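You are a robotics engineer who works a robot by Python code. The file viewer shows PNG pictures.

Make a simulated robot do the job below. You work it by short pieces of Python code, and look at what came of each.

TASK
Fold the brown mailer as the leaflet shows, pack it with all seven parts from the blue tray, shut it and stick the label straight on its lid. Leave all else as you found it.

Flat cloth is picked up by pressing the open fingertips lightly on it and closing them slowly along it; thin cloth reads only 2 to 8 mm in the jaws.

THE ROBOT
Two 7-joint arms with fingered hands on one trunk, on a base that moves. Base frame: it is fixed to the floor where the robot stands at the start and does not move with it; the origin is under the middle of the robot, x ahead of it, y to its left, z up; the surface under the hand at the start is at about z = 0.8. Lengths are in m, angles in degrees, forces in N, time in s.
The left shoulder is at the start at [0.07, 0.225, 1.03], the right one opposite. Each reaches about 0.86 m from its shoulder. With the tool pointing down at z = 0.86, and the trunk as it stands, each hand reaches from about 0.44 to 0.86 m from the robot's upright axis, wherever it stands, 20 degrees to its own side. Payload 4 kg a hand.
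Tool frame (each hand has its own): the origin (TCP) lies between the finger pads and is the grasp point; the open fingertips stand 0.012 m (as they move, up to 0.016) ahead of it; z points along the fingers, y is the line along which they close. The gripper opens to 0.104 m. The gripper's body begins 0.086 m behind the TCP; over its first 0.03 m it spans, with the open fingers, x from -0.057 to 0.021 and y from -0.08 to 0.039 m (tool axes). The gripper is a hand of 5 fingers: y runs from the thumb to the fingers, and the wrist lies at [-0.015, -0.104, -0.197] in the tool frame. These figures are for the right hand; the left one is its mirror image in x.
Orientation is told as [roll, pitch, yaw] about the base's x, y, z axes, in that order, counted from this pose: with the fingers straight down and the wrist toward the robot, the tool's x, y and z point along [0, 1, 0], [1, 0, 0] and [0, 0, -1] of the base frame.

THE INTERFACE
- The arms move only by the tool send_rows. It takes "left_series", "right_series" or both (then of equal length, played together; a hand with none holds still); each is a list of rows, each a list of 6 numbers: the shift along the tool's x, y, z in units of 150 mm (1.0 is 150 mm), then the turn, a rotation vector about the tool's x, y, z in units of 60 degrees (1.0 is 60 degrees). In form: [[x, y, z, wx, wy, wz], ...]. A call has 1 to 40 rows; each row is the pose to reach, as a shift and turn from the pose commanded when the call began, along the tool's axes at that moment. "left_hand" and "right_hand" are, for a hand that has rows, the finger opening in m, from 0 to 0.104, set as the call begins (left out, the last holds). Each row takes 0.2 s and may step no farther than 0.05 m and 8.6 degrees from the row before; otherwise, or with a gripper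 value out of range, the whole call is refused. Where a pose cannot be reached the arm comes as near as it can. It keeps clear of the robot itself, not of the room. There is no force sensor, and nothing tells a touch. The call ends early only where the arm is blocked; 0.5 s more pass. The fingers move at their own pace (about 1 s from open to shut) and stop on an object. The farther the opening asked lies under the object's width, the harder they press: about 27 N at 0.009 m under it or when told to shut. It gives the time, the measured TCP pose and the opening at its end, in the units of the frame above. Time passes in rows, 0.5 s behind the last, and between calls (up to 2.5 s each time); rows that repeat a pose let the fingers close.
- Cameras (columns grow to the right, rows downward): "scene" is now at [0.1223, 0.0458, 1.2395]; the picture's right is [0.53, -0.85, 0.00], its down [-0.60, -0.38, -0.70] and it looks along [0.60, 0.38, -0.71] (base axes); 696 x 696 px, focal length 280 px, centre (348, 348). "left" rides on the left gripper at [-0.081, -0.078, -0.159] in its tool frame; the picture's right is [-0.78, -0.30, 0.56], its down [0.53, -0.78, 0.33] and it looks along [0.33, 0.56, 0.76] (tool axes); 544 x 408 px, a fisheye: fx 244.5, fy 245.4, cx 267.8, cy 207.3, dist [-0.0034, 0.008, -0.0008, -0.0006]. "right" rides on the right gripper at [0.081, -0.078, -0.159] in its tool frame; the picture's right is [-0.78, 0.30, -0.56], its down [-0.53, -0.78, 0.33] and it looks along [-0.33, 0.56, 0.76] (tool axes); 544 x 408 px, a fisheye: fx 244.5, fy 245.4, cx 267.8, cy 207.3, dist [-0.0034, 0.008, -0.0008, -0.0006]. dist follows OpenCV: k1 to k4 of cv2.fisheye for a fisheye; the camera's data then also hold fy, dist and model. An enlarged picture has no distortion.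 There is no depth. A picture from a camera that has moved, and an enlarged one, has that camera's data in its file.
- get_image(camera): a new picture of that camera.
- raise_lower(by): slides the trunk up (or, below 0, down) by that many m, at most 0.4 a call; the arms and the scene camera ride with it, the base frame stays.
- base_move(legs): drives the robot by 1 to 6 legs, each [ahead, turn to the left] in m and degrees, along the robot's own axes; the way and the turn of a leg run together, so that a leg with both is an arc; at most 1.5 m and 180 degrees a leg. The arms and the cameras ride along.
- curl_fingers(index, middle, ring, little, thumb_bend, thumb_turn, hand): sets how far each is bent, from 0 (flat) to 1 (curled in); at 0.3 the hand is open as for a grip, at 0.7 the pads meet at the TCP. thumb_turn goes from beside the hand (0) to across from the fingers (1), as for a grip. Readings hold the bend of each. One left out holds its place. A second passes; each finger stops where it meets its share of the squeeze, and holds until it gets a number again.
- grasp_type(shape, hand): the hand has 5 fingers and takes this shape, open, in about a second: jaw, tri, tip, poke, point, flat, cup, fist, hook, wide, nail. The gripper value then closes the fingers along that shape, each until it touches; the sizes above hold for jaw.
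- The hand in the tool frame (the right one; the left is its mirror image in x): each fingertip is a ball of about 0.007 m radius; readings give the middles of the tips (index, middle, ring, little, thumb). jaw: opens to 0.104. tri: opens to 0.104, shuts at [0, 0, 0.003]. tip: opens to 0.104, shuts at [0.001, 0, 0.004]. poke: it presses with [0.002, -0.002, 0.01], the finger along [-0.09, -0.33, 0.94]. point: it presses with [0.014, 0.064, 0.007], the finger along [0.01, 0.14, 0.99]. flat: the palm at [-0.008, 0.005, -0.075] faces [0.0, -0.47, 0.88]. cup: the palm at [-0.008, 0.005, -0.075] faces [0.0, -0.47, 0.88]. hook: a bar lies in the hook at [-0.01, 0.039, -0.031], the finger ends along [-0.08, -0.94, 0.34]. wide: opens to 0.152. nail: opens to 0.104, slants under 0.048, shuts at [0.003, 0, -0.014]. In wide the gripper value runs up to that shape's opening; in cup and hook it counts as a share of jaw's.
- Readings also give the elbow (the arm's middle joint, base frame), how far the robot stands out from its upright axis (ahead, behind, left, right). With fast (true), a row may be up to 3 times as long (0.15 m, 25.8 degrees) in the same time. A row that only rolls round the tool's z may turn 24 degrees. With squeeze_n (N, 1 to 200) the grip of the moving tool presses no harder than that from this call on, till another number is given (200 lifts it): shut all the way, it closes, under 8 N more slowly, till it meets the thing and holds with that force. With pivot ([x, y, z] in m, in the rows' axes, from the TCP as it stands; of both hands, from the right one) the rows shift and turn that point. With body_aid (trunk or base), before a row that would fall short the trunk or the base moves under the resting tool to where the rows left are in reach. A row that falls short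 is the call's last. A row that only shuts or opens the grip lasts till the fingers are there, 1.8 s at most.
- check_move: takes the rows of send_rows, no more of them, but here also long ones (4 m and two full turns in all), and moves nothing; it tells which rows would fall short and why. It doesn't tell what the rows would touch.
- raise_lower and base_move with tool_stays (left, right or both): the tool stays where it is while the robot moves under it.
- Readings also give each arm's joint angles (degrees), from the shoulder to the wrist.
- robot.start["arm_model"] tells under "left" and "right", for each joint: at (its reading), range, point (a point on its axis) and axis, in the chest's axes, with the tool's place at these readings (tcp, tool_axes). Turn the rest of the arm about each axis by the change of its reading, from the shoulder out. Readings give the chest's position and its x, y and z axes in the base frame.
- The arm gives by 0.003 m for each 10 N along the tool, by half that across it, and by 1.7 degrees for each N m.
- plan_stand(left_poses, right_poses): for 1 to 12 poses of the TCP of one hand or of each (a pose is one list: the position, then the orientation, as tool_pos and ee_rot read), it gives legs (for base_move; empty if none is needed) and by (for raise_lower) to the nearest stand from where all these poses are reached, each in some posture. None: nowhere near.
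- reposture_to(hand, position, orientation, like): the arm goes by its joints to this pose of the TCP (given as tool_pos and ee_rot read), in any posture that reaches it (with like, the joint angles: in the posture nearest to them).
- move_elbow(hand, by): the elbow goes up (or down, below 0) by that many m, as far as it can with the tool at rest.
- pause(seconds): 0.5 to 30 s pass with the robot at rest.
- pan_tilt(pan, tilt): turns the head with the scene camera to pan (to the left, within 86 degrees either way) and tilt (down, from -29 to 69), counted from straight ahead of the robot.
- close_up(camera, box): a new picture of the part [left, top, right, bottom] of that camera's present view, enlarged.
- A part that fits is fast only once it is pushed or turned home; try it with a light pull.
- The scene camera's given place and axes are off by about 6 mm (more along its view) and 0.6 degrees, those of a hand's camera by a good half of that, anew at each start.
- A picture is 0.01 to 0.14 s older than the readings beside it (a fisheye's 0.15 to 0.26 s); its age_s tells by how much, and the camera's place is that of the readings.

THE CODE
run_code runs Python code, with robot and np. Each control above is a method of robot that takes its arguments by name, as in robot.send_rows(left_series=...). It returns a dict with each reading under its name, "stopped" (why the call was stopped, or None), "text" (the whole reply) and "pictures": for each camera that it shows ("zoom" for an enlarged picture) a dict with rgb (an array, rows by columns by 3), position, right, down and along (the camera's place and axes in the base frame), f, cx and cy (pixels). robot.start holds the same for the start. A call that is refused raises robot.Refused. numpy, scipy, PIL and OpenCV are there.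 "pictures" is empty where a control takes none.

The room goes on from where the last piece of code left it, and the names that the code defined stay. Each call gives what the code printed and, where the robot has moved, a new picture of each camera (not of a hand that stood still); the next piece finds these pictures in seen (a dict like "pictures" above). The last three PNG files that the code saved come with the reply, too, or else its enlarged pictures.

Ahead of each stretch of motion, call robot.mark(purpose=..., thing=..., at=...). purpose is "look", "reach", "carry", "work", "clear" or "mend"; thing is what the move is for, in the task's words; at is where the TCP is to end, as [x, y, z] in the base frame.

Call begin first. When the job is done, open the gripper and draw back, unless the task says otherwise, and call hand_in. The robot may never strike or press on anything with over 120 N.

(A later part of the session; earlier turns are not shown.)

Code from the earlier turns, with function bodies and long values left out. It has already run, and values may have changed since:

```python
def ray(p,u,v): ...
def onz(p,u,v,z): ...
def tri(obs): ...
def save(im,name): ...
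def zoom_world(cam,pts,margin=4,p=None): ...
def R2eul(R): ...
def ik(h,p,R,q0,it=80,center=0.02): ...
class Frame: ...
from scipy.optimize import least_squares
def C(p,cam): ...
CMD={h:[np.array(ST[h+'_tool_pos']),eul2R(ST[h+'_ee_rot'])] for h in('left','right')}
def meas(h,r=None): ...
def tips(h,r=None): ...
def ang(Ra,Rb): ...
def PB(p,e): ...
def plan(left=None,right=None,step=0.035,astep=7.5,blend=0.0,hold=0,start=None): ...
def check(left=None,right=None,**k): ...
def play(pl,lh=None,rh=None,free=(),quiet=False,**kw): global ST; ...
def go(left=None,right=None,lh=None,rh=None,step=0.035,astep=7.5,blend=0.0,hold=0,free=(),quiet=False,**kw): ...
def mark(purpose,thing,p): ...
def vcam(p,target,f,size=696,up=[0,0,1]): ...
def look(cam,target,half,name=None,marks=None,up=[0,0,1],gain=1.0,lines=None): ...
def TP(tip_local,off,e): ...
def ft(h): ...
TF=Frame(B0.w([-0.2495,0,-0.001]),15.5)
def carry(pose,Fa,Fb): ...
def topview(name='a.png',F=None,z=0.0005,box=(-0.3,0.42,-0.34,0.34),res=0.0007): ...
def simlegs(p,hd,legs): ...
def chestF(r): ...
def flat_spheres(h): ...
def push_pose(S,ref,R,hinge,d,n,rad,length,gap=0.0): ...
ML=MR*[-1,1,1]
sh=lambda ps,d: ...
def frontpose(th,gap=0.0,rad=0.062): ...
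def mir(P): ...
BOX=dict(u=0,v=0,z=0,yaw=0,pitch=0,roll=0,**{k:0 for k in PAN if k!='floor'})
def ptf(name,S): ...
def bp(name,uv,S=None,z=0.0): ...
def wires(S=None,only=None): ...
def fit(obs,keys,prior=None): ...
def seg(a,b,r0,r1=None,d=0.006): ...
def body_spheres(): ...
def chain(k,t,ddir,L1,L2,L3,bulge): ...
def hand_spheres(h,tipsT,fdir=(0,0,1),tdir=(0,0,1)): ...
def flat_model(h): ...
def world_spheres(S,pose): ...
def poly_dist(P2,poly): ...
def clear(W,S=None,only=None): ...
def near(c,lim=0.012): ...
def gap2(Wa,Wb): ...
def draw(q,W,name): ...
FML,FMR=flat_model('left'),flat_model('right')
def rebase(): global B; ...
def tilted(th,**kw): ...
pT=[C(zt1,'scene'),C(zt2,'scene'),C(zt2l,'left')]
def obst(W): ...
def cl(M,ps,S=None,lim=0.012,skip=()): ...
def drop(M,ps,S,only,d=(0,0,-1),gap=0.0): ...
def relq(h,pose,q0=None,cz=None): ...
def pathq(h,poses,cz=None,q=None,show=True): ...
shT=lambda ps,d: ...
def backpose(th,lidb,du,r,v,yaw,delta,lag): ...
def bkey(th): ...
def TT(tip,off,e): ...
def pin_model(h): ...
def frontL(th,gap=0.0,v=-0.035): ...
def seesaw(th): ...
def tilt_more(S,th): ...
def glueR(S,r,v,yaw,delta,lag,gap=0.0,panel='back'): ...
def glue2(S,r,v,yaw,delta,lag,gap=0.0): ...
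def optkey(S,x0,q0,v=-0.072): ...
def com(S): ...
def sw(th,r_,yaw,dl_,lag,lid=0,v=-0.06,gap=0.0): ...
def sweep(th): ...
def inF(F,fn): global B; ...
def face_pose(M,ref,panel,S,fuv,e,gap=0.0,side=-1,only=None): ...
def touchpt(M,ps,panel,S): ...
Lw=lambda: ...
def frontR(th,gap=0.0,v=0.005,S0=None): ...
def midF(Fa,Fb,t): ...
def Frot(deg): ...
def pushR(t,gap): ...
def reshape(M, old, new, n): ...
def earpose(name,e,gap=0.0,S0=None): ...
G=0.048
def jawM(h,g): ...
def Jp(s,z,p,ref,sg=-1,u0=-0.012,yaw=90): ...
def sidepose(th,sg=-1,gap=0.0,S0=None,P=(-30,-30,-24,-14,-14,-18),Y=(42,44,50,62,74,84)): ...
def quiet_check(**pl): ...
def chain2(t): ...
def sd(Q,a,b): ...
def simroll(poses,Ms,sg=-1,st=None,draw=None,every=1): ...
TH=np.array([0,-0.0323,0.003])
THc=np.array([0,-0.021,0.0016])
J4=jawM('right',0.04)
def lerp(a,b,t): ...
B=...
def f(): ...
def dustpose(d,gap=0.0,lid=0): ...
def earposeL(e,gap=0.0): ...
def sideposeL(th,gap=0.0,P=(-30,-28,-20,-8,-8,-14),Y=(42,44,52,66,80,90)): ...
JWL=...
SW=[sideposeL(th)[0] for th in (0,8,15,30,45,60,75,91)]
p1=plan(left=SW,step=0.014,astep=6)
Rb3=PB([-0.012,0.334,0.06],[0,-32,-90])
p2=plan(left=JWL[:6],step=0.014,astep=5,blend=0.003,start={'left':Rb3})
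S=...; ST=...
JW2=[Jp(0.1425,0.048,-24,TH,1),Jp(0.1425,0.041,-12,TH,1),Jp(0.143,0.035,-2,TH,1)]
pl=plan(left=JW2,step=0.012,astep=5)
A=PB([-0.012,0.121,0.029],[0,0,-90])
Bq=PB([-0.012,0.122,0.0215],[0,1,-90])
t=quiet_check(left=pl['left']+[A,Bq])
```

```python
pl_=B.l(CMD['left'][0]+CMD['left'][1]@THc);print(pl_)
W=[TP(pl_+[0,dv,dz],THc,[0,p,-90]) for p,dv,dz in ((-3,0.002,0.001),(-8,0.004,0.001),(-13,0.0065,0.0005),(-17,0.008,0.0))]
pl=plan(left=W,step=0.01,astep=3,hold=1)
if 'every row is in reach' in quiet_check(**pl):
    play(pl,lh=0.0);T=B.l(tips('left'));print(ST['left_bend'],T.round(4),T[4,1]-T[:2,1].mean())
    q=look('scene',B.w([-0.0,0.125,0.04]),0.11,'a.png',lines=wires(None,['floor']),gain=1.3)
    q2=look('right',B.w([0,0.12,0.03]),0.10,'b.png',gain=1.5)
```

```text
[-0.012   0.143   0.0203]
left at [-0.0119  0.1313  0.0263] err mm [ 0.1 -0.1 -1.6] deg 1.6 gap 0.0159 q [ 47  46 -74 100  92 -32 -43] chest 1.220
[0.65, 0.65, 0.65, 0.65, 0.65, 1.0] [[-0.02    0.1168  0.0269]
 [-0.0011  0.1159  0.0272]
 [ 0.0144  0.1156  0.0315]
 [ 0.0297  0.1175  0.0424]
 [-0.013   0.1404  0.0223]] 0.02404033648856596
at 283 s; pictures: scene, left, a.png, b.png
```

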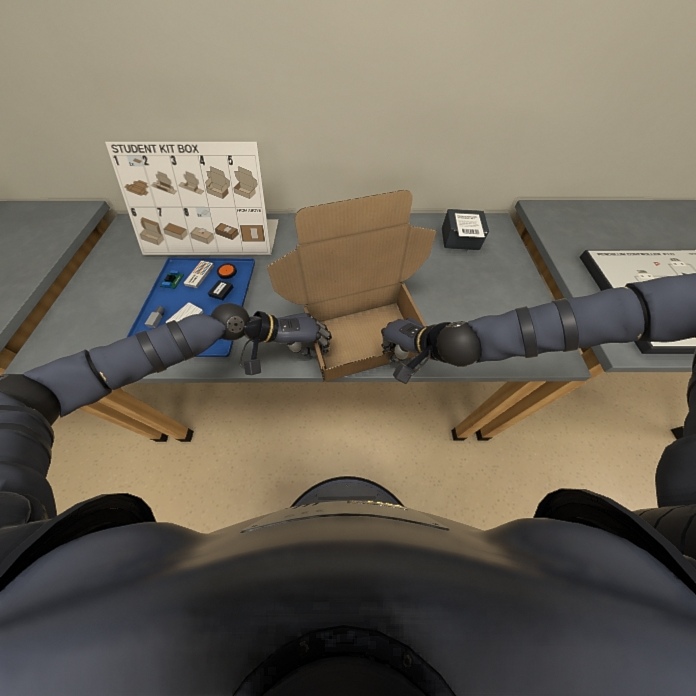

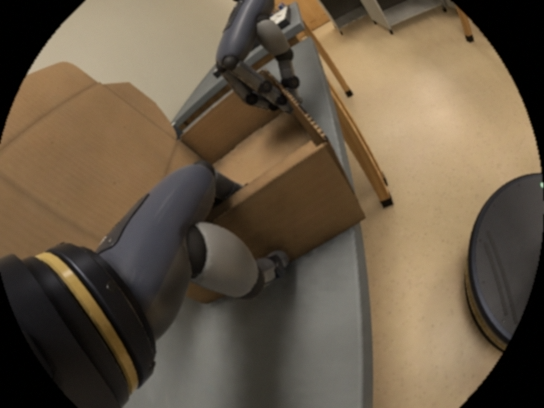

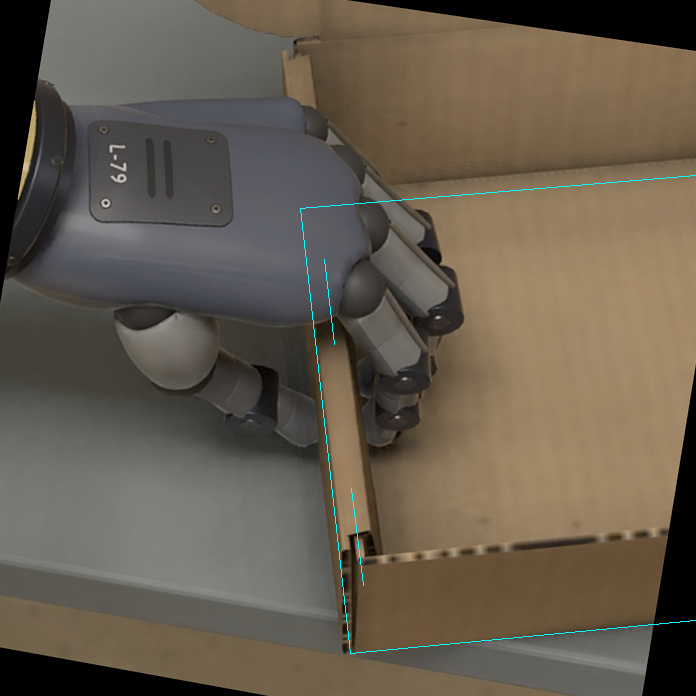

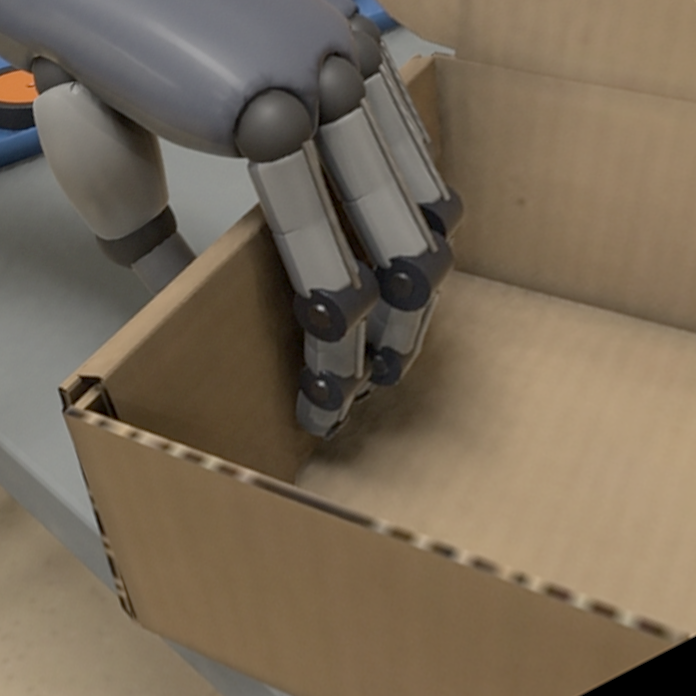

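```python
W=[TP(pl_+[0,0.0085,-0.001],THc,[0,-20,-90])]
play({'left':W*2},lh=0.0);T=B.l(tips('left'));d=T[4,1]-T[:2,1].mean();print(ST['left_bend'],T.round(4),d)
if d<0.0232:
    W=[PB([-0.012,0.1305,0.0265],[0,-12,-90]),PB([-0.012,0.130,0.0245],[0,-5,-90]),PB([-0.012,0.130,0.0225],[0,0,-90])]
    pl=plan(left=W,step=0.01,astep=4)
    play(pl);T=B.l(tips('left'));print(ST['left_bend'],T.round(4),T[4,1]-T[:2,1].mean())
q=look('scene',B.w([-0.0,0.125,0.04]),0.11,'a.png',lines=wires(None,['floor']),gain=1.3)
q2=look('right',B.w([0.02,0.12,0.02]),0.08,'b.png',gain=1.5)
```

```text
left at [-0.0112  0.1331  0.0259] err mm [ 0.8  0.7 -2.1] deg 2.0 gap 0.0149 q [ 45  47 -72  99  97 -32 -50] chest 1.220
[0.66, 0.66, 0.65, 0.65, 0.65, 1.0] [[-0.0192  0.1203  0.0265]
 [-0.0007  0.1184  0.028 ]
 [ 0.0153  0.1183  0.0322]
 [ 0.0297  0.1195  0.0437]
 [-0.0122  0.142   0.0215]] 0.022632894158555697
left at [-0.0094  0.1303  0.0243] err mm [2.6 0.3 1.8] deg 0.3 gap 0.0107 q [ 56  41 -81 100  75 -45 -20] chest 1.220
[0.69, 0.68, 0.67, 0.68, 0.67, 1.0] [[-0.0162  0.1206  0.0217]
 [ 0.0017  0.1205  0.0223]
 [ 0.0174  0.1183  0.0251]
 [ 0.0324  0.117   0.0372]
 [-0.01    0.1384  0.0232]] 0.017890626080475786
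at 285 s; pictures: scene, left, a.png, b.png
```

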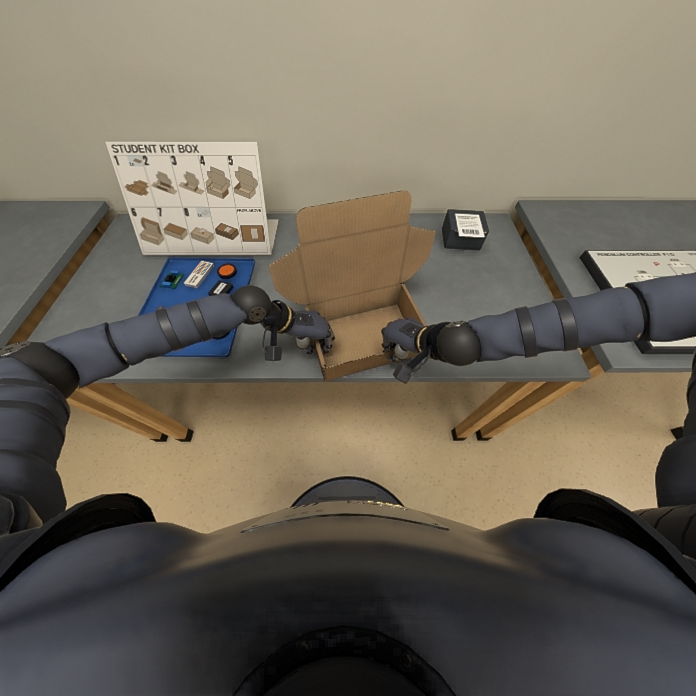

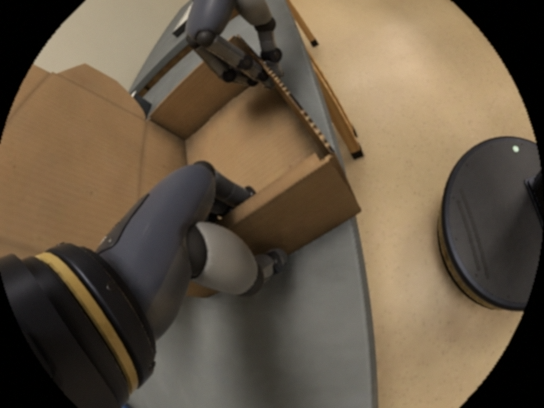

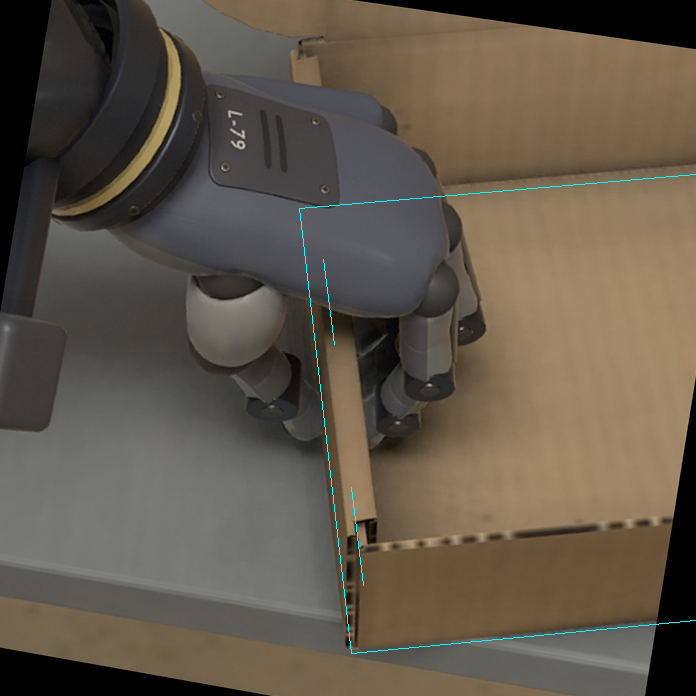

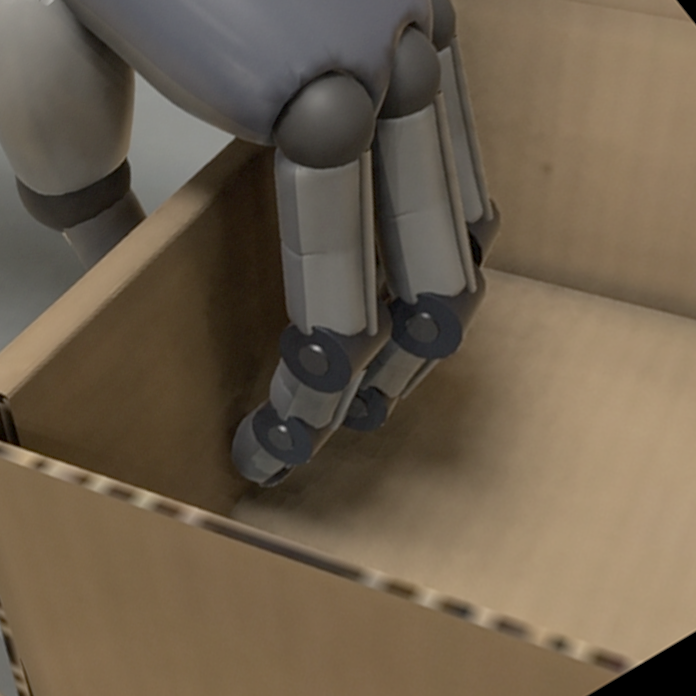

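```python
BOX.update(outL=90,spL=90,inL=90,beL=90,feL=90)
print(len(pT),[(np.round(TF.l(np.array(p['position'])),3).tolist(),round(p['f'])) for p in pT])
save(pT[0]['rgb'],'a.png');save(pT[1]['rgb'],'b.png')
q=look('scene',TF.w([0.5,-0.36,0.06]),0.1,'c.png',gain=1.2)
```

```text
3 [([-0.226, -0.131, 0.661], 1500), ([-0.098, 0.013, 0.65], 1147), ([0.07, 0.318, 0.506], 510)]
at 285 s; pictures: a.png, b.png, c.png
```

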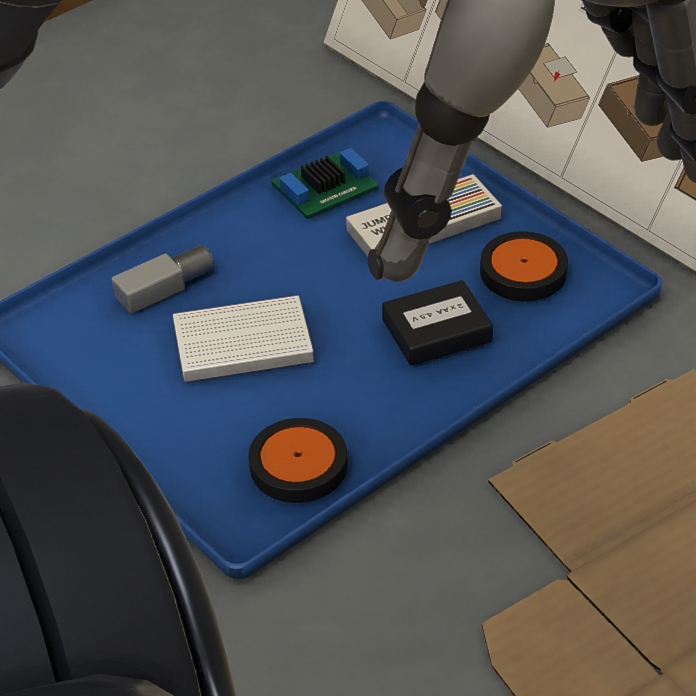

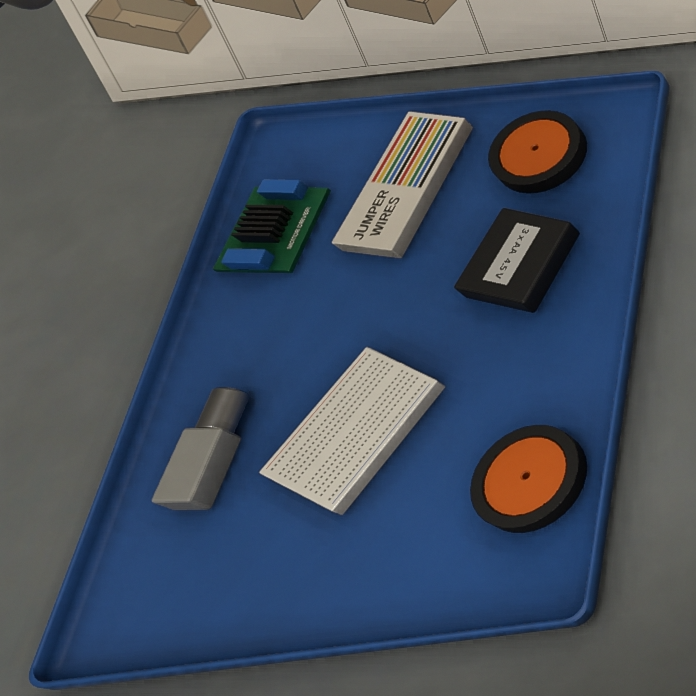

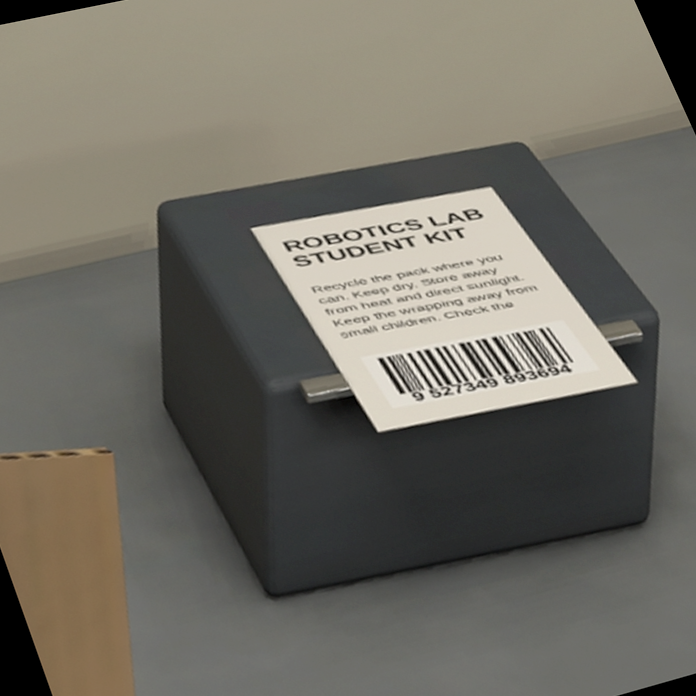

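```python
O={'bread':[((173,314),(260,472)),((299,296),(367,347)),((313,350),(444,383)),((184,372),(335,510))],
'batt':[((382,301),(455,288)),((463,281),(504,209)),((493,325),(579,221)),((411,348),(526,304))],
'wires':[((347,217),(332,242)),((473,174),(409,111)),((501,205),(468,118))],
'pcb':[((271,183),(215,270)),((303,215),(291,271)),((378,185),(329,188))],
'motor':[((112,277),(152,501)),((167,253),(183,427)),((183,269),(236,430)),((128,294),(199,504))],
'wheel':[((297,454),(526,475)),((524,260),(535,147))]}
for k,v in O.items():
    print(k,[TF.l(tri([(pT[0],*a),(pT[1],*b)])[0]).round(4).tolist() for a,b in v])
zT=C(zoom_world('scene',[TF.w([x,y,0]) for x in(0.08,0.42) for y in(0.3,0.58)],margin=0),'scene');save(zT['rgb'],'a.png')
save(pT[2]['rgb'],'b.png')
print(TF.w([0,0,0]),B.w([0,0,0]))
```

```text
bread [[0.1583, 0.4927, 0.0153], [0.2282, 0.4515, 0.014], [0.1893, 0.391, 0.0331], [0.1309, 0.4466, 0.0149]]
batt [[0.2517, 0.3977, 0.0297], [0.3086, 0.3827, 0.0213], [0.283, 0.3289, 0.0354], [0.2352, 0.3543, 0.0297]]
wires [[0.3024, 0.4873, 0.0165], [0.3958, 0.4594, 0.0185], [0.3774, 0.4143, 0.0272]]
pcb [[0.2998, 0.5646, 0.0037], [0.2842, 0.509, 0.0158], [0.3464, 0.5031, 0.0112]]
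motor [[0.1465, 0.5394, 0.0241], [0.1906, 0.5407, 0.0177], [0.1695, 0.4879, 0.0485], [0.1338, 0.4998, 0.0424]]
wheel [[0.1356, 0.3459, 0.0159], [0.3565, 0.3733, 0.0166]]
[0.2705 0.2521 0.7985] [0.3832 0.2382 0.7995]
at 285 s; pictures: a.png, b.png
```

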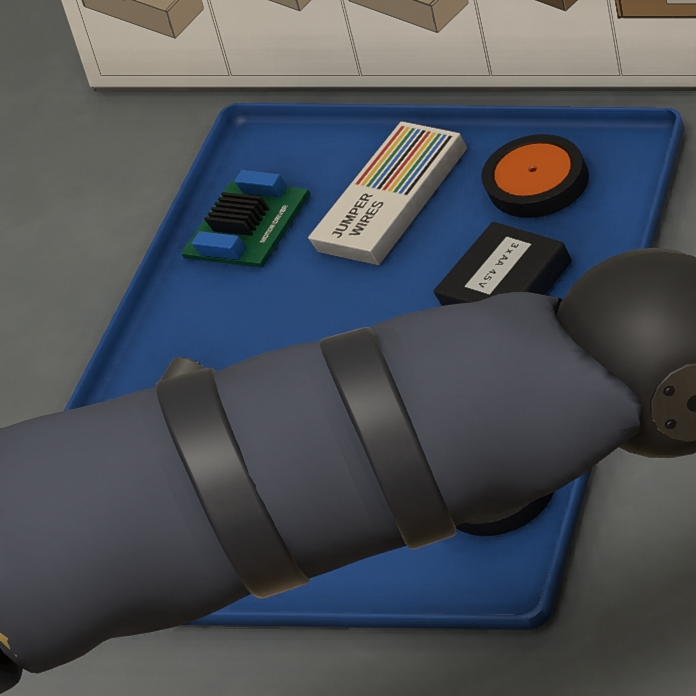

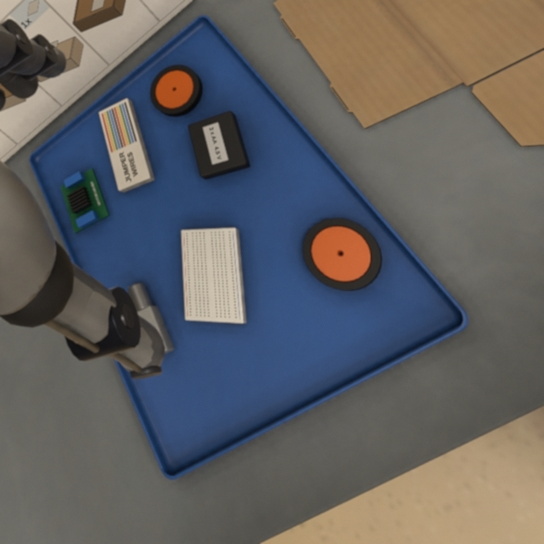

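```python
rng=np.random.default_rng(0)
def standF(x,y,deg): return Frame(np.r_[TF.w([x,y,0])[:2],0],TF.deg+deg)
def bestq(h,pose,F,cz,seeds=None):
    out=[]
    for q0 in seeds or ([30,25,-40,100,20,-60,40],[40,30,-60,80,90,-60,-70],[20,10,-20,90,-30,-70,130],[10,10,10,90,-60,-60,150]):
        q,er,mg,P=ik(h,F.l(pose[0])-[0,0,cz],F.R.T@pose[1],q0)
        if er<1e-3: out.append((round(mg),q.round().astype(int).tolist()))
    return max(out) if out else None
print(TF.l(chestF(ST).w([0,0,0])),chestF(ST).deg-TF.deg)
PK={'wheelA':(0.136,0.346,[-20]),'bread':(0.178,0.457,[-31,59,-121]),'motor':(0.172,0.53,[-5,85,-95]),'batt':(0.277,0.374,[-20,70,-110]),'wheelB':(0.356,0.373,[-20,60,-105]),'wires':(0.335,0.459,[75,-105]),'pcb':(0.32,0.53,[-7,83,-97])}
for x,y,dg,cz in ((-0.23,0.012,0,1.22),(-0.23,0.012,0,1.14),(-0.22,0.07,0,1.14)):
    F=standF(x,y,dg);print(x,y,dg,cz)
    for k,(px,py,ys) in PK.items():
        print('  ',k,[(yw,bestq('left',TT([px,py,0.015],[0,0,0],[0,0,yw]),F,cz)) for yw in ys])
```

```text
[-0.4219  0.0105 -0.7985] -0.09212239338703831
-0.23 0.012 0 1.22
   wheelA [(-20, (19, [-1, 87, -44, 125, 23, -27, 53]))]
   bread [(-31, (43, [7, 89, -46, 101, 111, -19, -43])), (59, (27, [-8, 58, -13, 117, 15, -87, 90])), (-121, (24, [43, 65, -60, 70, 109, -91, -124]))]
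   motor [(-5, (44, [7, 94, -52, 100, 71, -8, 18])), (85, (22, [5, 10, 27, 106, -25, -93, 52])), (-95, (27, [26, 67, -36, 61, 110, -88, -116]))]
   batt [(-20, (44, [35, 71, -60, 100, 61, -34, 13])), (70, (21, [14, 0, 7, 100, -34, -94, 54])), (-110, (27, [52, 49, -60, 59, 106, -88, -110]))]
   wheelB [(-20, (61, [48, 60, -67, 83, 70, -37, 2])), (60, (26, [24, 12, -4, 85, -20, -89, 58])), (-105, (13, [65, 27, -52, 15, 91, -95, -123]))]
   wires [(75, (26, [26, 10, 10, 80, -28, -89, 58])), (-105, None)]
   pcb [(-7, (71, [40, 70, -61, 73, 87, -32, -11])), (83, (28, [28, 15, 15, 74, -27, -87, 60])), (-97, None)]
-0.23 0.012 0 1.14
   wheelA [(-20, (10, [12, 99, -48, 134, 37, -28, 50]))]
   bread [(-31, (35, [32, 98, -63, 109, 112, -26, -37])), (59, (19, [7, 78, -27, 125, 32, -88, 103])), (-121, (19, [54, 72, -65, 78, 114, -96, -118]))]
   motor [(-5, (37, [18, 105, -56, 107, 91, -13, 4])), (85, (19, [20, -1, 39, 114, -39, -96, 29])), (-95, (24, [32, 76, -39, 70, 116, -91, -109]))]
   batt [(-20, (37, [30, 74, -43, 107, 66, -46, 11])), (70, (15, [22, -7, 14, 108, -43, -100, 39])), (-110, (24, [61, 56, -65, 68, 111, -91, -102]))]
   wheelB [(-20, (54, [47, 63, -54, 90, 70, -50, 3])), (60, (18, [30, 3, 6, 92, -29, -97, 43])), (-105, (19, [68, 39, -64, 38, 105, -96, -109]))]
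   wires [(75, (22, [33, 1, 21, 88, -40, -93, 42])), (-105, (11, [71, 38, -61, 19, 99, -104, -125]))]
   pcb [(-7, (63, [32, 73, -38, 81, 81, -46, -7])), (83, (23, [36, 6, 28, 82, -41, -92, 44])), (-97, None)]
-0.22 0.07 0 1.14
   wheelA [(-20, (3, [7, 89, -41, 141, 31, -43, 54]))]
   bread [(-31, (25, [17, 98, -49, 119, 88, -22, -10])), (59, (13, [19, 72, -40, 131, 29, -100, 108])), (-121, (24, [50, 72, -62, 90, 114, -91, -108]))]
   motor [(-5, (26, [19, 105, -57, 118, 53, -17, 43])), (85, (14, [17, -9, 33, 121, -45, -98, 31])), (-95, (32, [22, 79, -33, 85, 118, -83, -101]))]
   batt [(-20, (30, [31, 70, -45, 114, 55, -52, 23])), (70, (12, [19, -11, 6, 110, -47, -103, 44])), (-110, (28, [58, 55, -63, 78, 110, -87, -93]))]
   wheelB [(-20, (46, [46, 59, -54, 98, 60, -53, 15])), (60, (16, [28, -4, 3, 96, -36, -99, 45])), (-105, (24, [65, 41, -64, 54, 107, -91, -97]))]
   wires [(75, (18, [31, -5, 17, 94, -45, -97, 44])), (-105, (20, [66, 47, -65, 48, 109, -95, -108]))]
   pcb [(-7, (51, [31, 74, -42, 93, 71, -45, 9])), (83, (20, [34, -3, 28, 90, -48, -93, 43])), (-97, (18, [64, 51, -60, 40, 107, -97, -111]))]
at 285 s; pictures: none, as the robot has not moved
```

```python
Bp=Frame(np.r_[TF.w([0.205,0.045,0])[:2],B.w([0,0,0])[2]],TF.deg)
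Lg=(meas('left')[0],CMD['left'][1]);rp=B.l(meas('right')[0]);print(B.l(Lg[0]),rp,R2eul(B.R.T@CMD['right'][1]))
Rg0=PB([rp[0],rp[1],rp[2]+0.0003],[0,-4,17]);Rg1=PB([rp[0],rp[1],rp[2]+0.0003],[0,-4,4])
n=10;pl={'left':[lerp(tuple(CMD['left']),Lg,1)],'right':[Rg0]}
for i in range(1,n+1):
    x=i/n;t=x*x*(3-2*x)*0.7+0.3*x;F=midF(B,Bp,t)
    pl['left'].append(carry(Lg,B,F));pl['right'].append(carry(lerp(Rg0,Rg1,t),B,F))
print(ang(Rg0[1],CMD['right'][1]),obst(world_spheres(jawM('left',0.01),pl['left'][-1])))
t=quiet_check(**pl);print(t)
if 'every row is in reach' in t:
    mark('carry','mailer (slide it square beside the tray)',pl['left'][-1][0])
    play(pl);B=Bp
    q=look('scene',B.w([0.0,0.0,0.05]),0.3,'a.png',lines=wires(),gain=1.3)
```

```text
[-0.0094  0.1303  0.0243] [-0.0873 -0.0328  0.0514] [ 0.     -4.     18.4861]
1.4860585625360183 {'tray': np.float64(0.08422890037005826), 'leaflet': np.float64(0.1643814818676314)}
every row is in reach
left at [0.1505 0.1834 0.0245] err mm [ 1.4 -0.6  0.2] deg 0.3 gap 0.0074 q [ 63  27 -72  49 106 -69 -81] chest 1.220
right at [0.0278 0.0501 0.0513] err mm [-0.2  0.3 -0.4] deg 0.4 gap 0.0 q [  81   17 -111   99   32  -68   99] chest 1.220
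at 288 s; pictures: scene, right, left, a.png
```

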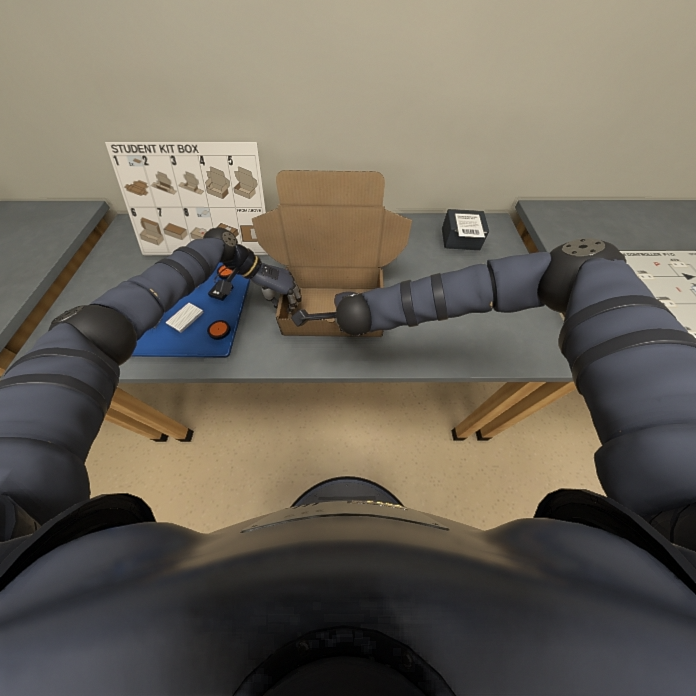

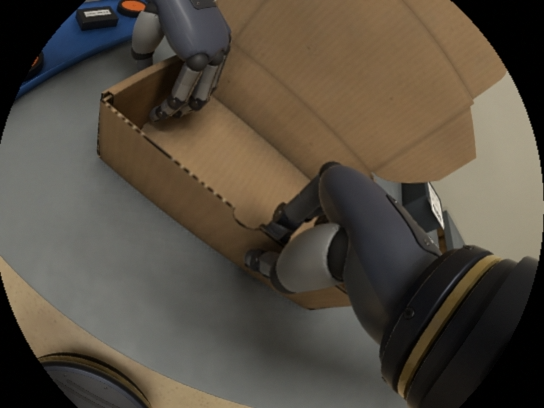

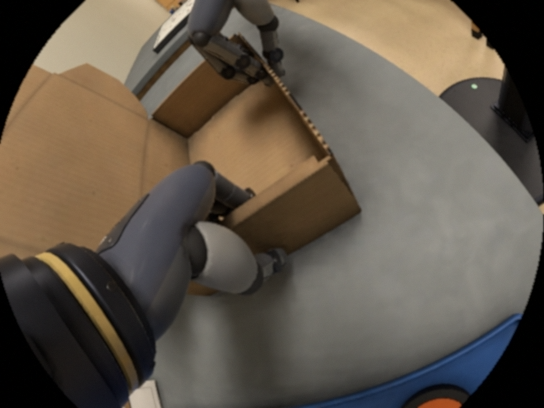

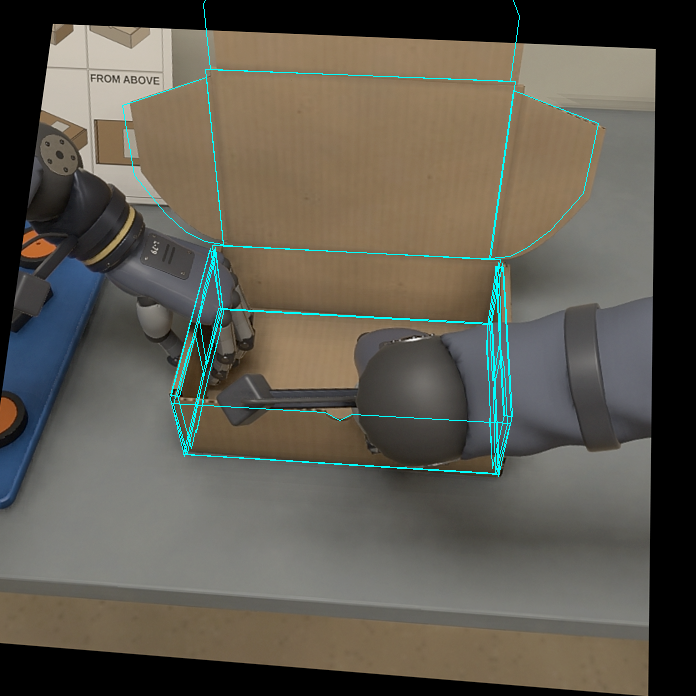

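```python
BOX.update(u=0.003,v=-0.004,yaw=-0.8);rebase()
lc=B.l(CMD['left'][0]);rc=B.l(CMD['right'][0]);Rl=CMD['left'][1];Rr_=CMD['right'][1]
Lhov=TT([0.165,0.45,0.135],[0,0,0],[0,0,-31])
WL=[(B.w(lc+[-0.004,0.001,0.05]),Rl),PB([-0.03,0.15,0.125],[0,-3,-80]),TT([0.15,0.33,0.145],[0,0,0],[0,0,-50]),Lhov]
Rwait=TT([0.03,-0.28,0.14],[0,0,0],[0,-8,50])
WR=[(B.w(rc+[-0.002,0,0.04]),Rr_),PB([-0.11,-0.08,0.125],[0,-6,12]),Rwait]
pl=plan(left=WL,right=WR,step=0.035,astep=8,blend=0.015)
pl={h:[tuple(CMD[h])]*2+p for h,p in pl.items()}
JL4=jawM('left',0.04)
print([cl(JL4,b) for b in pl['left']][2:]);print([cl(J4,b) for b in pl['right']][2:])
for h in pl:
    o=pathq(h,pl[h],show=False);print(h,o[-1][0].round(),min(x[2] for x in o),TF.l(B.w(o[-1][3][3])).round(2))
t=quiet_check(**pl);print(t)
if 'every row is in reach' in t:
    mark('reach','breadboard',TF.w([0.178,0.457,0.012]))
    play(pl,lh=0.04,rh=0.04,squeeze_n=200)
    q=look('scene',B.w([0.0,0.0,0.04]),0.2,'a.png',lines=wires(),gain=1.3)
    q2=look('right',B.w([0.0,0.1,0.03]),0.12,'b.png',gain=1.3)
```

```text
Traceback (most recent call last):
  File "code175", line 9, in <module>
    JL4=jawM('left',0.04)
  File "code131", line 6, in jawM
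    return hand_spheres(h,T,fdir=(0,np.sin(a),np.cos(a)),tdir=(0,-np.sin(a),np.cos(a)))
  File "code41", line 28, in hand_spheres
    S=np.vstack([S,body_spheres()])
                   ~~~~~~~~~~~~^^
  File "code41", line 8, in body_spheres
    S=[[*WR,0.05]]+seg(WR+0.04*AX7,WR+0.085*AX7,0.042,0.038,0.015)
                       ~~^~~~~~~~~
ValueError: setting an array element with a sequence. The requested array has an inhomogeneous shape after 3 dimensions. The detected shape was (3, 2, 3) + inhomogeneous part.
at 288 s; pictures: none, as the robot has not moved
```

```python
WRr=WR;WR=np.array([-0.015,-0.104,-0.197])
print(np.abs(jawM('right',0.04)-J4).max())
JL4=jawM('left',0.04)
print([cl(JL4,b) for b in pl['left']][2:]);print([cl(J4,b) for b in pl['right']][2:])
for h in pl:
    o=pathq(h,pl[h],show=False);print(h,o[-1][0].round(),min(x[2] for x in o),TF.l(B.w(o[-1][3][3])).round(2))
t=quiet_check(**pl);print(t)
```

```text
0.0
[{'inL': 10}, {'spL': 9, 'inL': 9}, {'spL': 7, 'inL': 7}, {}, {}, {}, {}, {}, {}, {}, {}, {}, {}]
[{}, {}, {}, {}, {}, {}, {}, {}, {}, {}, {}, {}, {}]
left [ 51.  66. -50.  77.  93. -57. -31.] 41.31977374108182 [-0.23  0.53  0.34]
right [ 65.  84. -82. 117. 100. -33. -28.] 18.796843145856556 [-0.3  -0.54  0.4 ]
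every row is in reach
at 288 s; pictures: scene
```

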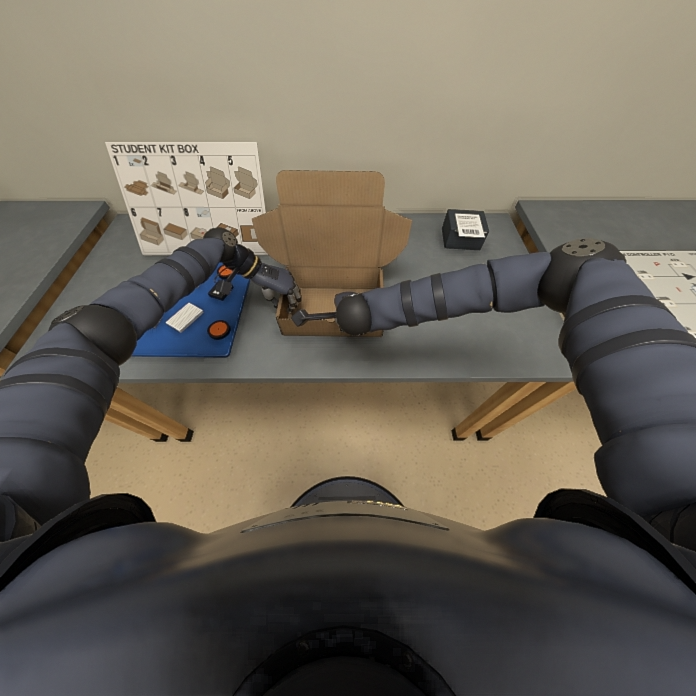

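```python
mark('reach','breadboard',TF.w([0.178,0.457,0.012]))
play(pl,lh=0.04,rh=0.04,squeeze_n=200)
q=look('scene',B.w([0.0,0.0,0.04]),0.2,'a.png',lines=wires(),gain=1.3)
q2=look('right',B.w([0.0,0.1,0.03]),0.12,'b.png',gain=1.3)
pH1=look('left',TF.w([0.26,0.44,0.01]),0.19,'c.png',gain=1.2)
```

```text
left at [-0.0473  0.4093  0.1358] err mm [1.4 0.9 1.8] deg 0.4 gap 0.0399 q [ 64  69 -70  77 101 -51 -32] chest 1.221
right at [-0.1748 -0.3235  0.1386] err mm [-1.3 -0.  -0.4] deg 0.2 gap 0.0385 q [ 102   83 -122  117  104  -29  -30] chest 1.221
at 293 s; pictures: scene, right, left, a.png, b.png, c.png
```

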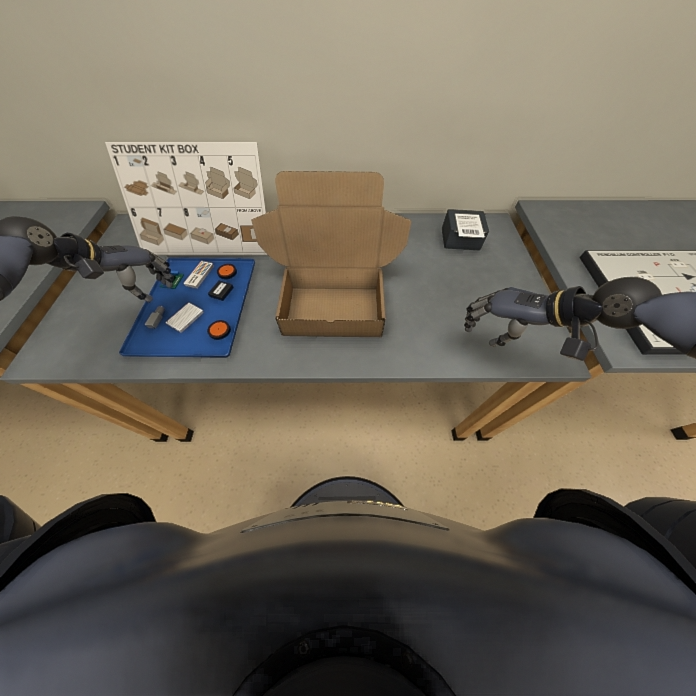

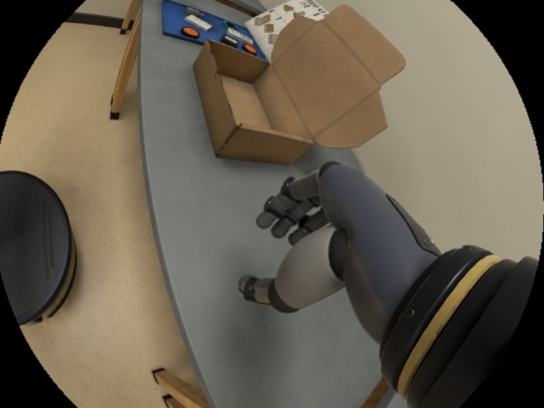

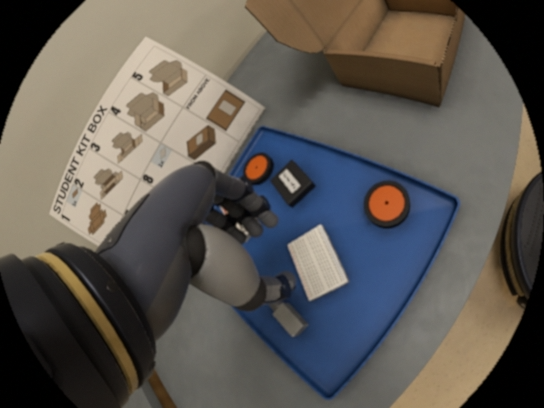

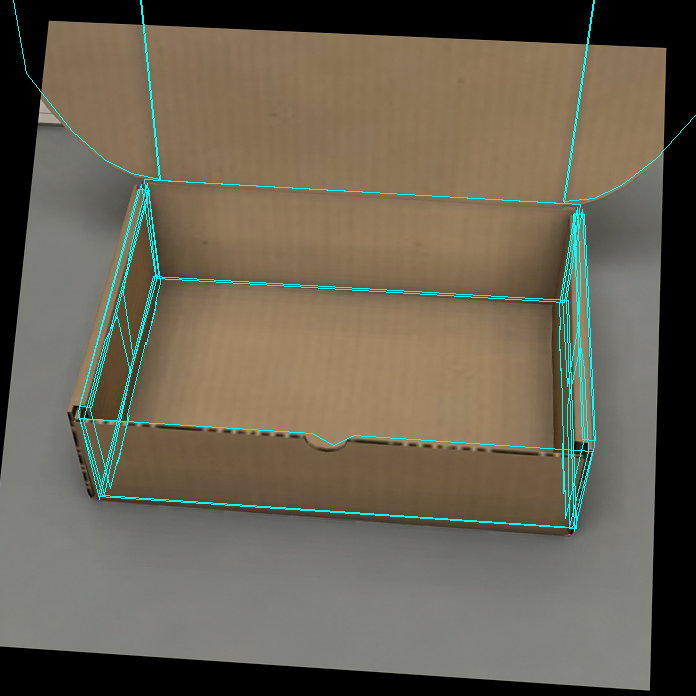

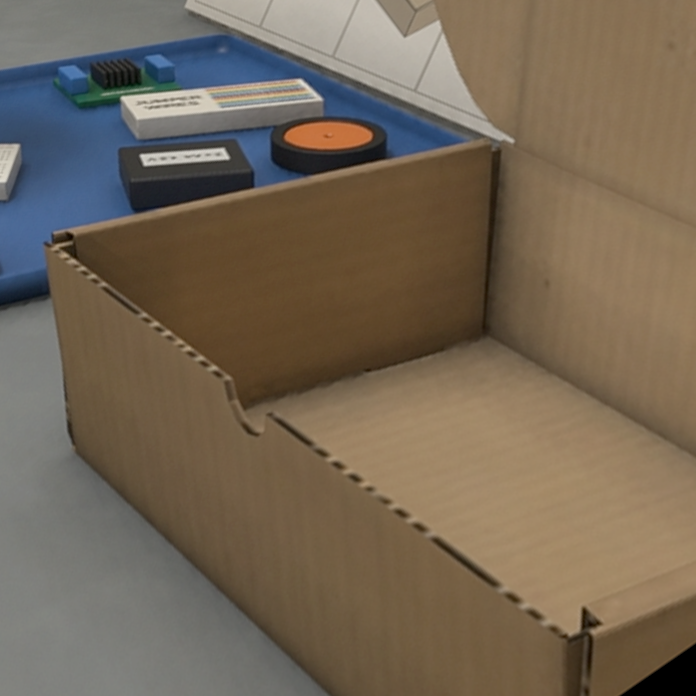

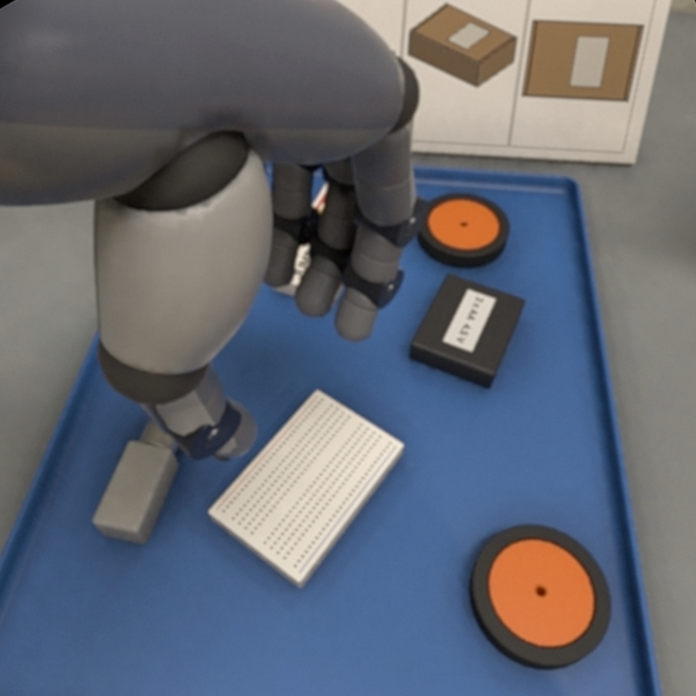

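```python
sA=look('scene',TF.w([0.165,0.445,0.01]),0.115,'a.png',gain=1.2)
sB=look('scene',TF.w([0.32,0.44,0.01]),0.115,'b.png',gain=1.2)
rT=look('right',TF.w([0.26,0.45,0.01]),0.16,'c.png',gain=1.3)
```

```text
at 293 s; pictures: a.png, b.png, c.png
```

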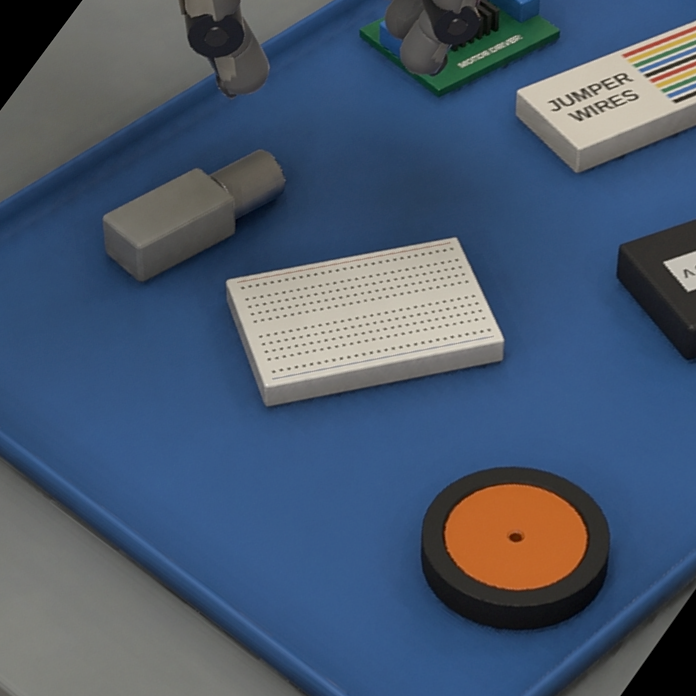

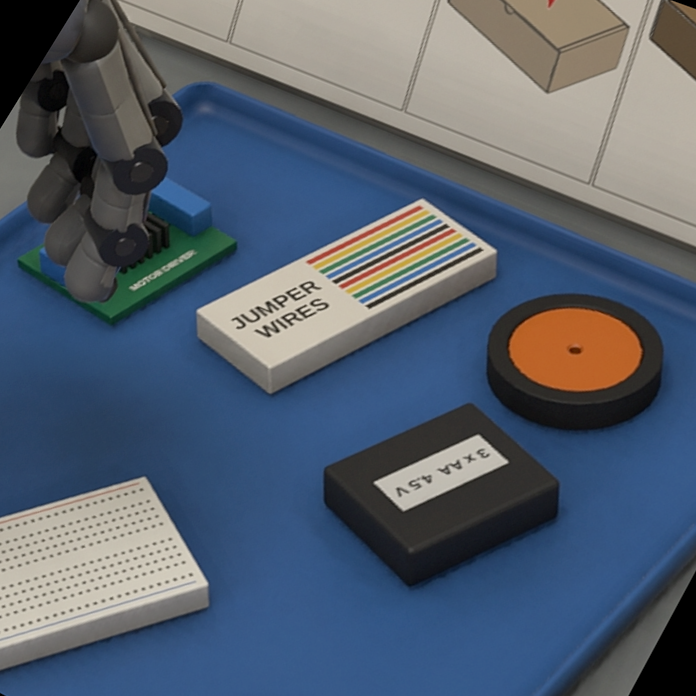

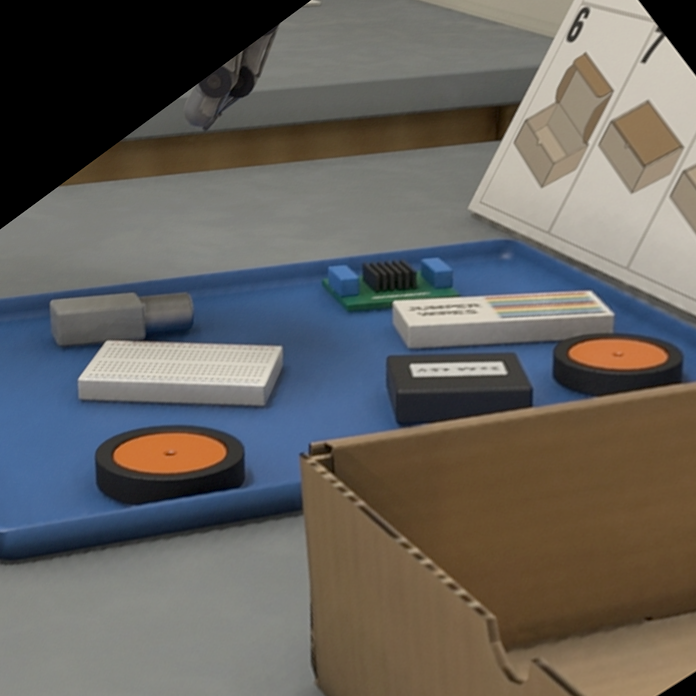

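```python
OB={'bread':[(sA,227,280,-1,1,1),(sA,457,237,1,1,1),(sA,504,341,1,-1,1),(sA,265,386,-1,-1,1),(sA,268,405,-1,-1,0),(sA,503,360,1,-1,0),(rT,107,341,-1,1,1),(rT,284,346,1,1,1),(rT,264,385,1,-1,1),(rT,79,380,-1,-1,1),(rT,80,399,-1,-1,0),(rT,265,406,1,-1,0),(pH1,317,390,1,1,1),(pH1,405,444,1,-1,1),(pH1,300,583,-1,-1,1),(pH1,208,511,-1,1,1)],
'motor':[(sA,104,215,-1,1,1),(sA,197,168,1,1,1),(sA,234,196,1,-1,1),(sA,138,246,-1,-1,1),(sA,141,281,-1,-1,0),(sA,106,252,-1,1,0),(rT,55,314,-1,-1,1),(rT,57,347,-1,-1,0),(rT,145,307,1,-1,1),(pH1,93,522,-1,1,1),(pH1,130,440,1,1,1)],
'wires':[(sB,197,310,-1,1,1),(sB,424,199,1,1,1),(sB,497,250,1,-1,1),(sB,270,367,-1,-1,1),(sB,272,394,-1,-1,0),(sB,496,276,1,-1,0),(rT,393,299,-1,1,1),(rT,407,324,-1,-1,1),(rT,408,347,-1,-1,0),(rT,613,314,1,-1,1),(rT,591,291,1,1,1)],
'batt':[(sB,324,467,-1,1,1),(sB,471,403,1,1,1),(sB,558,481,1,-1,1),(sB,411,551,-1,-1,1),(sB,412,586,-1,-1,0),(sB,557,515,1,-1,0),(rT,387,355,-1,1,1),(rT,397,389,-1,-1,1),(rT,533,385,1,-1,1),(rT,516,352,1,1,1),(rT,398,423,-1,-1,0),(pH1,447,274,1,1,1),(pH1,525,299,1,-1,1),(pH1,493,376,-1,-1,1),(pH1,411,344,-1,1,1)],
'pcb':[(sB,19,259,-1,1,1),(sB,113,319,-1,-1,1),(sB,237,240,1,-1,1),(rT,322,280,-1,1,1),(rT,346,307,-1,-1,1),(sB,114,324,-1,-1,0)]}
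X0={'bread':[0.178,0.457,-31,0.082,0.055,0.01],'motor':[0.16,0.53,-5,0.04,0.022,0.019],'wires':[0.345,0.456,-15,0.1,0.04,0.014],'batt':[0.277,0.374,-20,0.058,0.048,0.017],'pcb':[0.32,0.53,-7,0.06,0.046,0.002]}
def corner(x,z0,sx,sy,t):
    a=np.radians(x[2]);return TF.w([x[0]+sx*x[3]/2*np.cos(a)-sy*x[4]/2*np.sin(a),x[1]+sx*x[3]/2*np.sin(a)+sy*x[4]/2*np.cos(a),z0+t*x[5]])
PART={}
for k,ob in OB.items():
    def fr(x):
        out=[]
        for p,u,v,sx,sy,t in ob:
            o,d=ray(p,u,v);w=corner(x,x[6],sx,sy,t)-o;out+=list((w-d*(w@d))*1e3)
        return np.array(out)
    s=least_squares(fr,X0[k]+[0.003],x_scale=[1e-3,1e-3,1,1e-3,1e-3,1e-3,1e-3]);PART[k]=s.x
    print(k,s.x.round(4),np.linalg.norm(s.fun.reshape(-1,3),axis=1).round(1))
for k,ob in (('wheelA',[(sA,516,537),(rT,169,453),(pH1,541,591)]),('wheelB',[(sB,575,349),(rT,618,354),(pH1,464,224)])):
    X,e=tri(ob);print(k,TF.l(X).round(4),e);PART[k]=TF.l(X)
zt=TF.w([0,0,PART['wheelA'][2]])[2];print('dia',np.linalg.norm(onz(sA,422,540,zt)-onz(sA,610,540,zt)))
print('can end',TF.l(tri([(sA,274,172),(rT,190,310)])[0]).round(4))
print('blocks',[TF.l(tri(o)[0]).round(4) for o in ([(sB,211,205),(rT,453,270)],[(sB,191,217),(rT,437,272)])])
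```

```text
bread [  0.1802   0.4515 -31.5088   0.081    0.0536   0.0092   0.0046] [1.  0.7 0.9 0.8 0.3 0.6 0.3 0.8 0.7 0.3 0.3 0.3 0.5 1.3 0.9 1. ]
motor [ 0.1665  0.5305 -8.0634  0.0412  0.0201  0.0164  0.0046] [0.3 1.2 0.3 0.3 0.3 0.4 1.  0.9 0.4 1.5 1.2]
wires [  0.3436   0.4555 -15.783    0.0988   0.0386   0.0114   0.0057] [0.5 0.4 0.4 0.4 0.5 0.4 0.9 0.3 0.4 0.2 0.7]
batt [  0.2765   0.3747 -20.6762   0.0563   0.0459   0.0148   0.0049] [0.5 1.1 0.9 0.8 1.  0.4 0.5 1.  1.2 0.9 0.7 0.9 0.5 0.9 0.3]
pcb [ 0.3232  0.5346 -8.6954  0.0592  0.0473  0.0027  0.0051] [0.1 0.4 0.5 0.5 0.6 0.3]
wheelA [0.1363 0.348  0.0147] [0.0011, 0.0009, 0.0012]
wheelB [0.3576 0.3754 0.0152] [0.0006, 0.0007, 0.0002]
dia 0.057337543932837104
can end [0.2098 0.5224 0.0144]
blocks [array([0.3509, 0.519 , 0.0178]), array([0.3427, 0.5212, 0.017 ])]
at 293 s; pictures: none, as the robot has not moved
```

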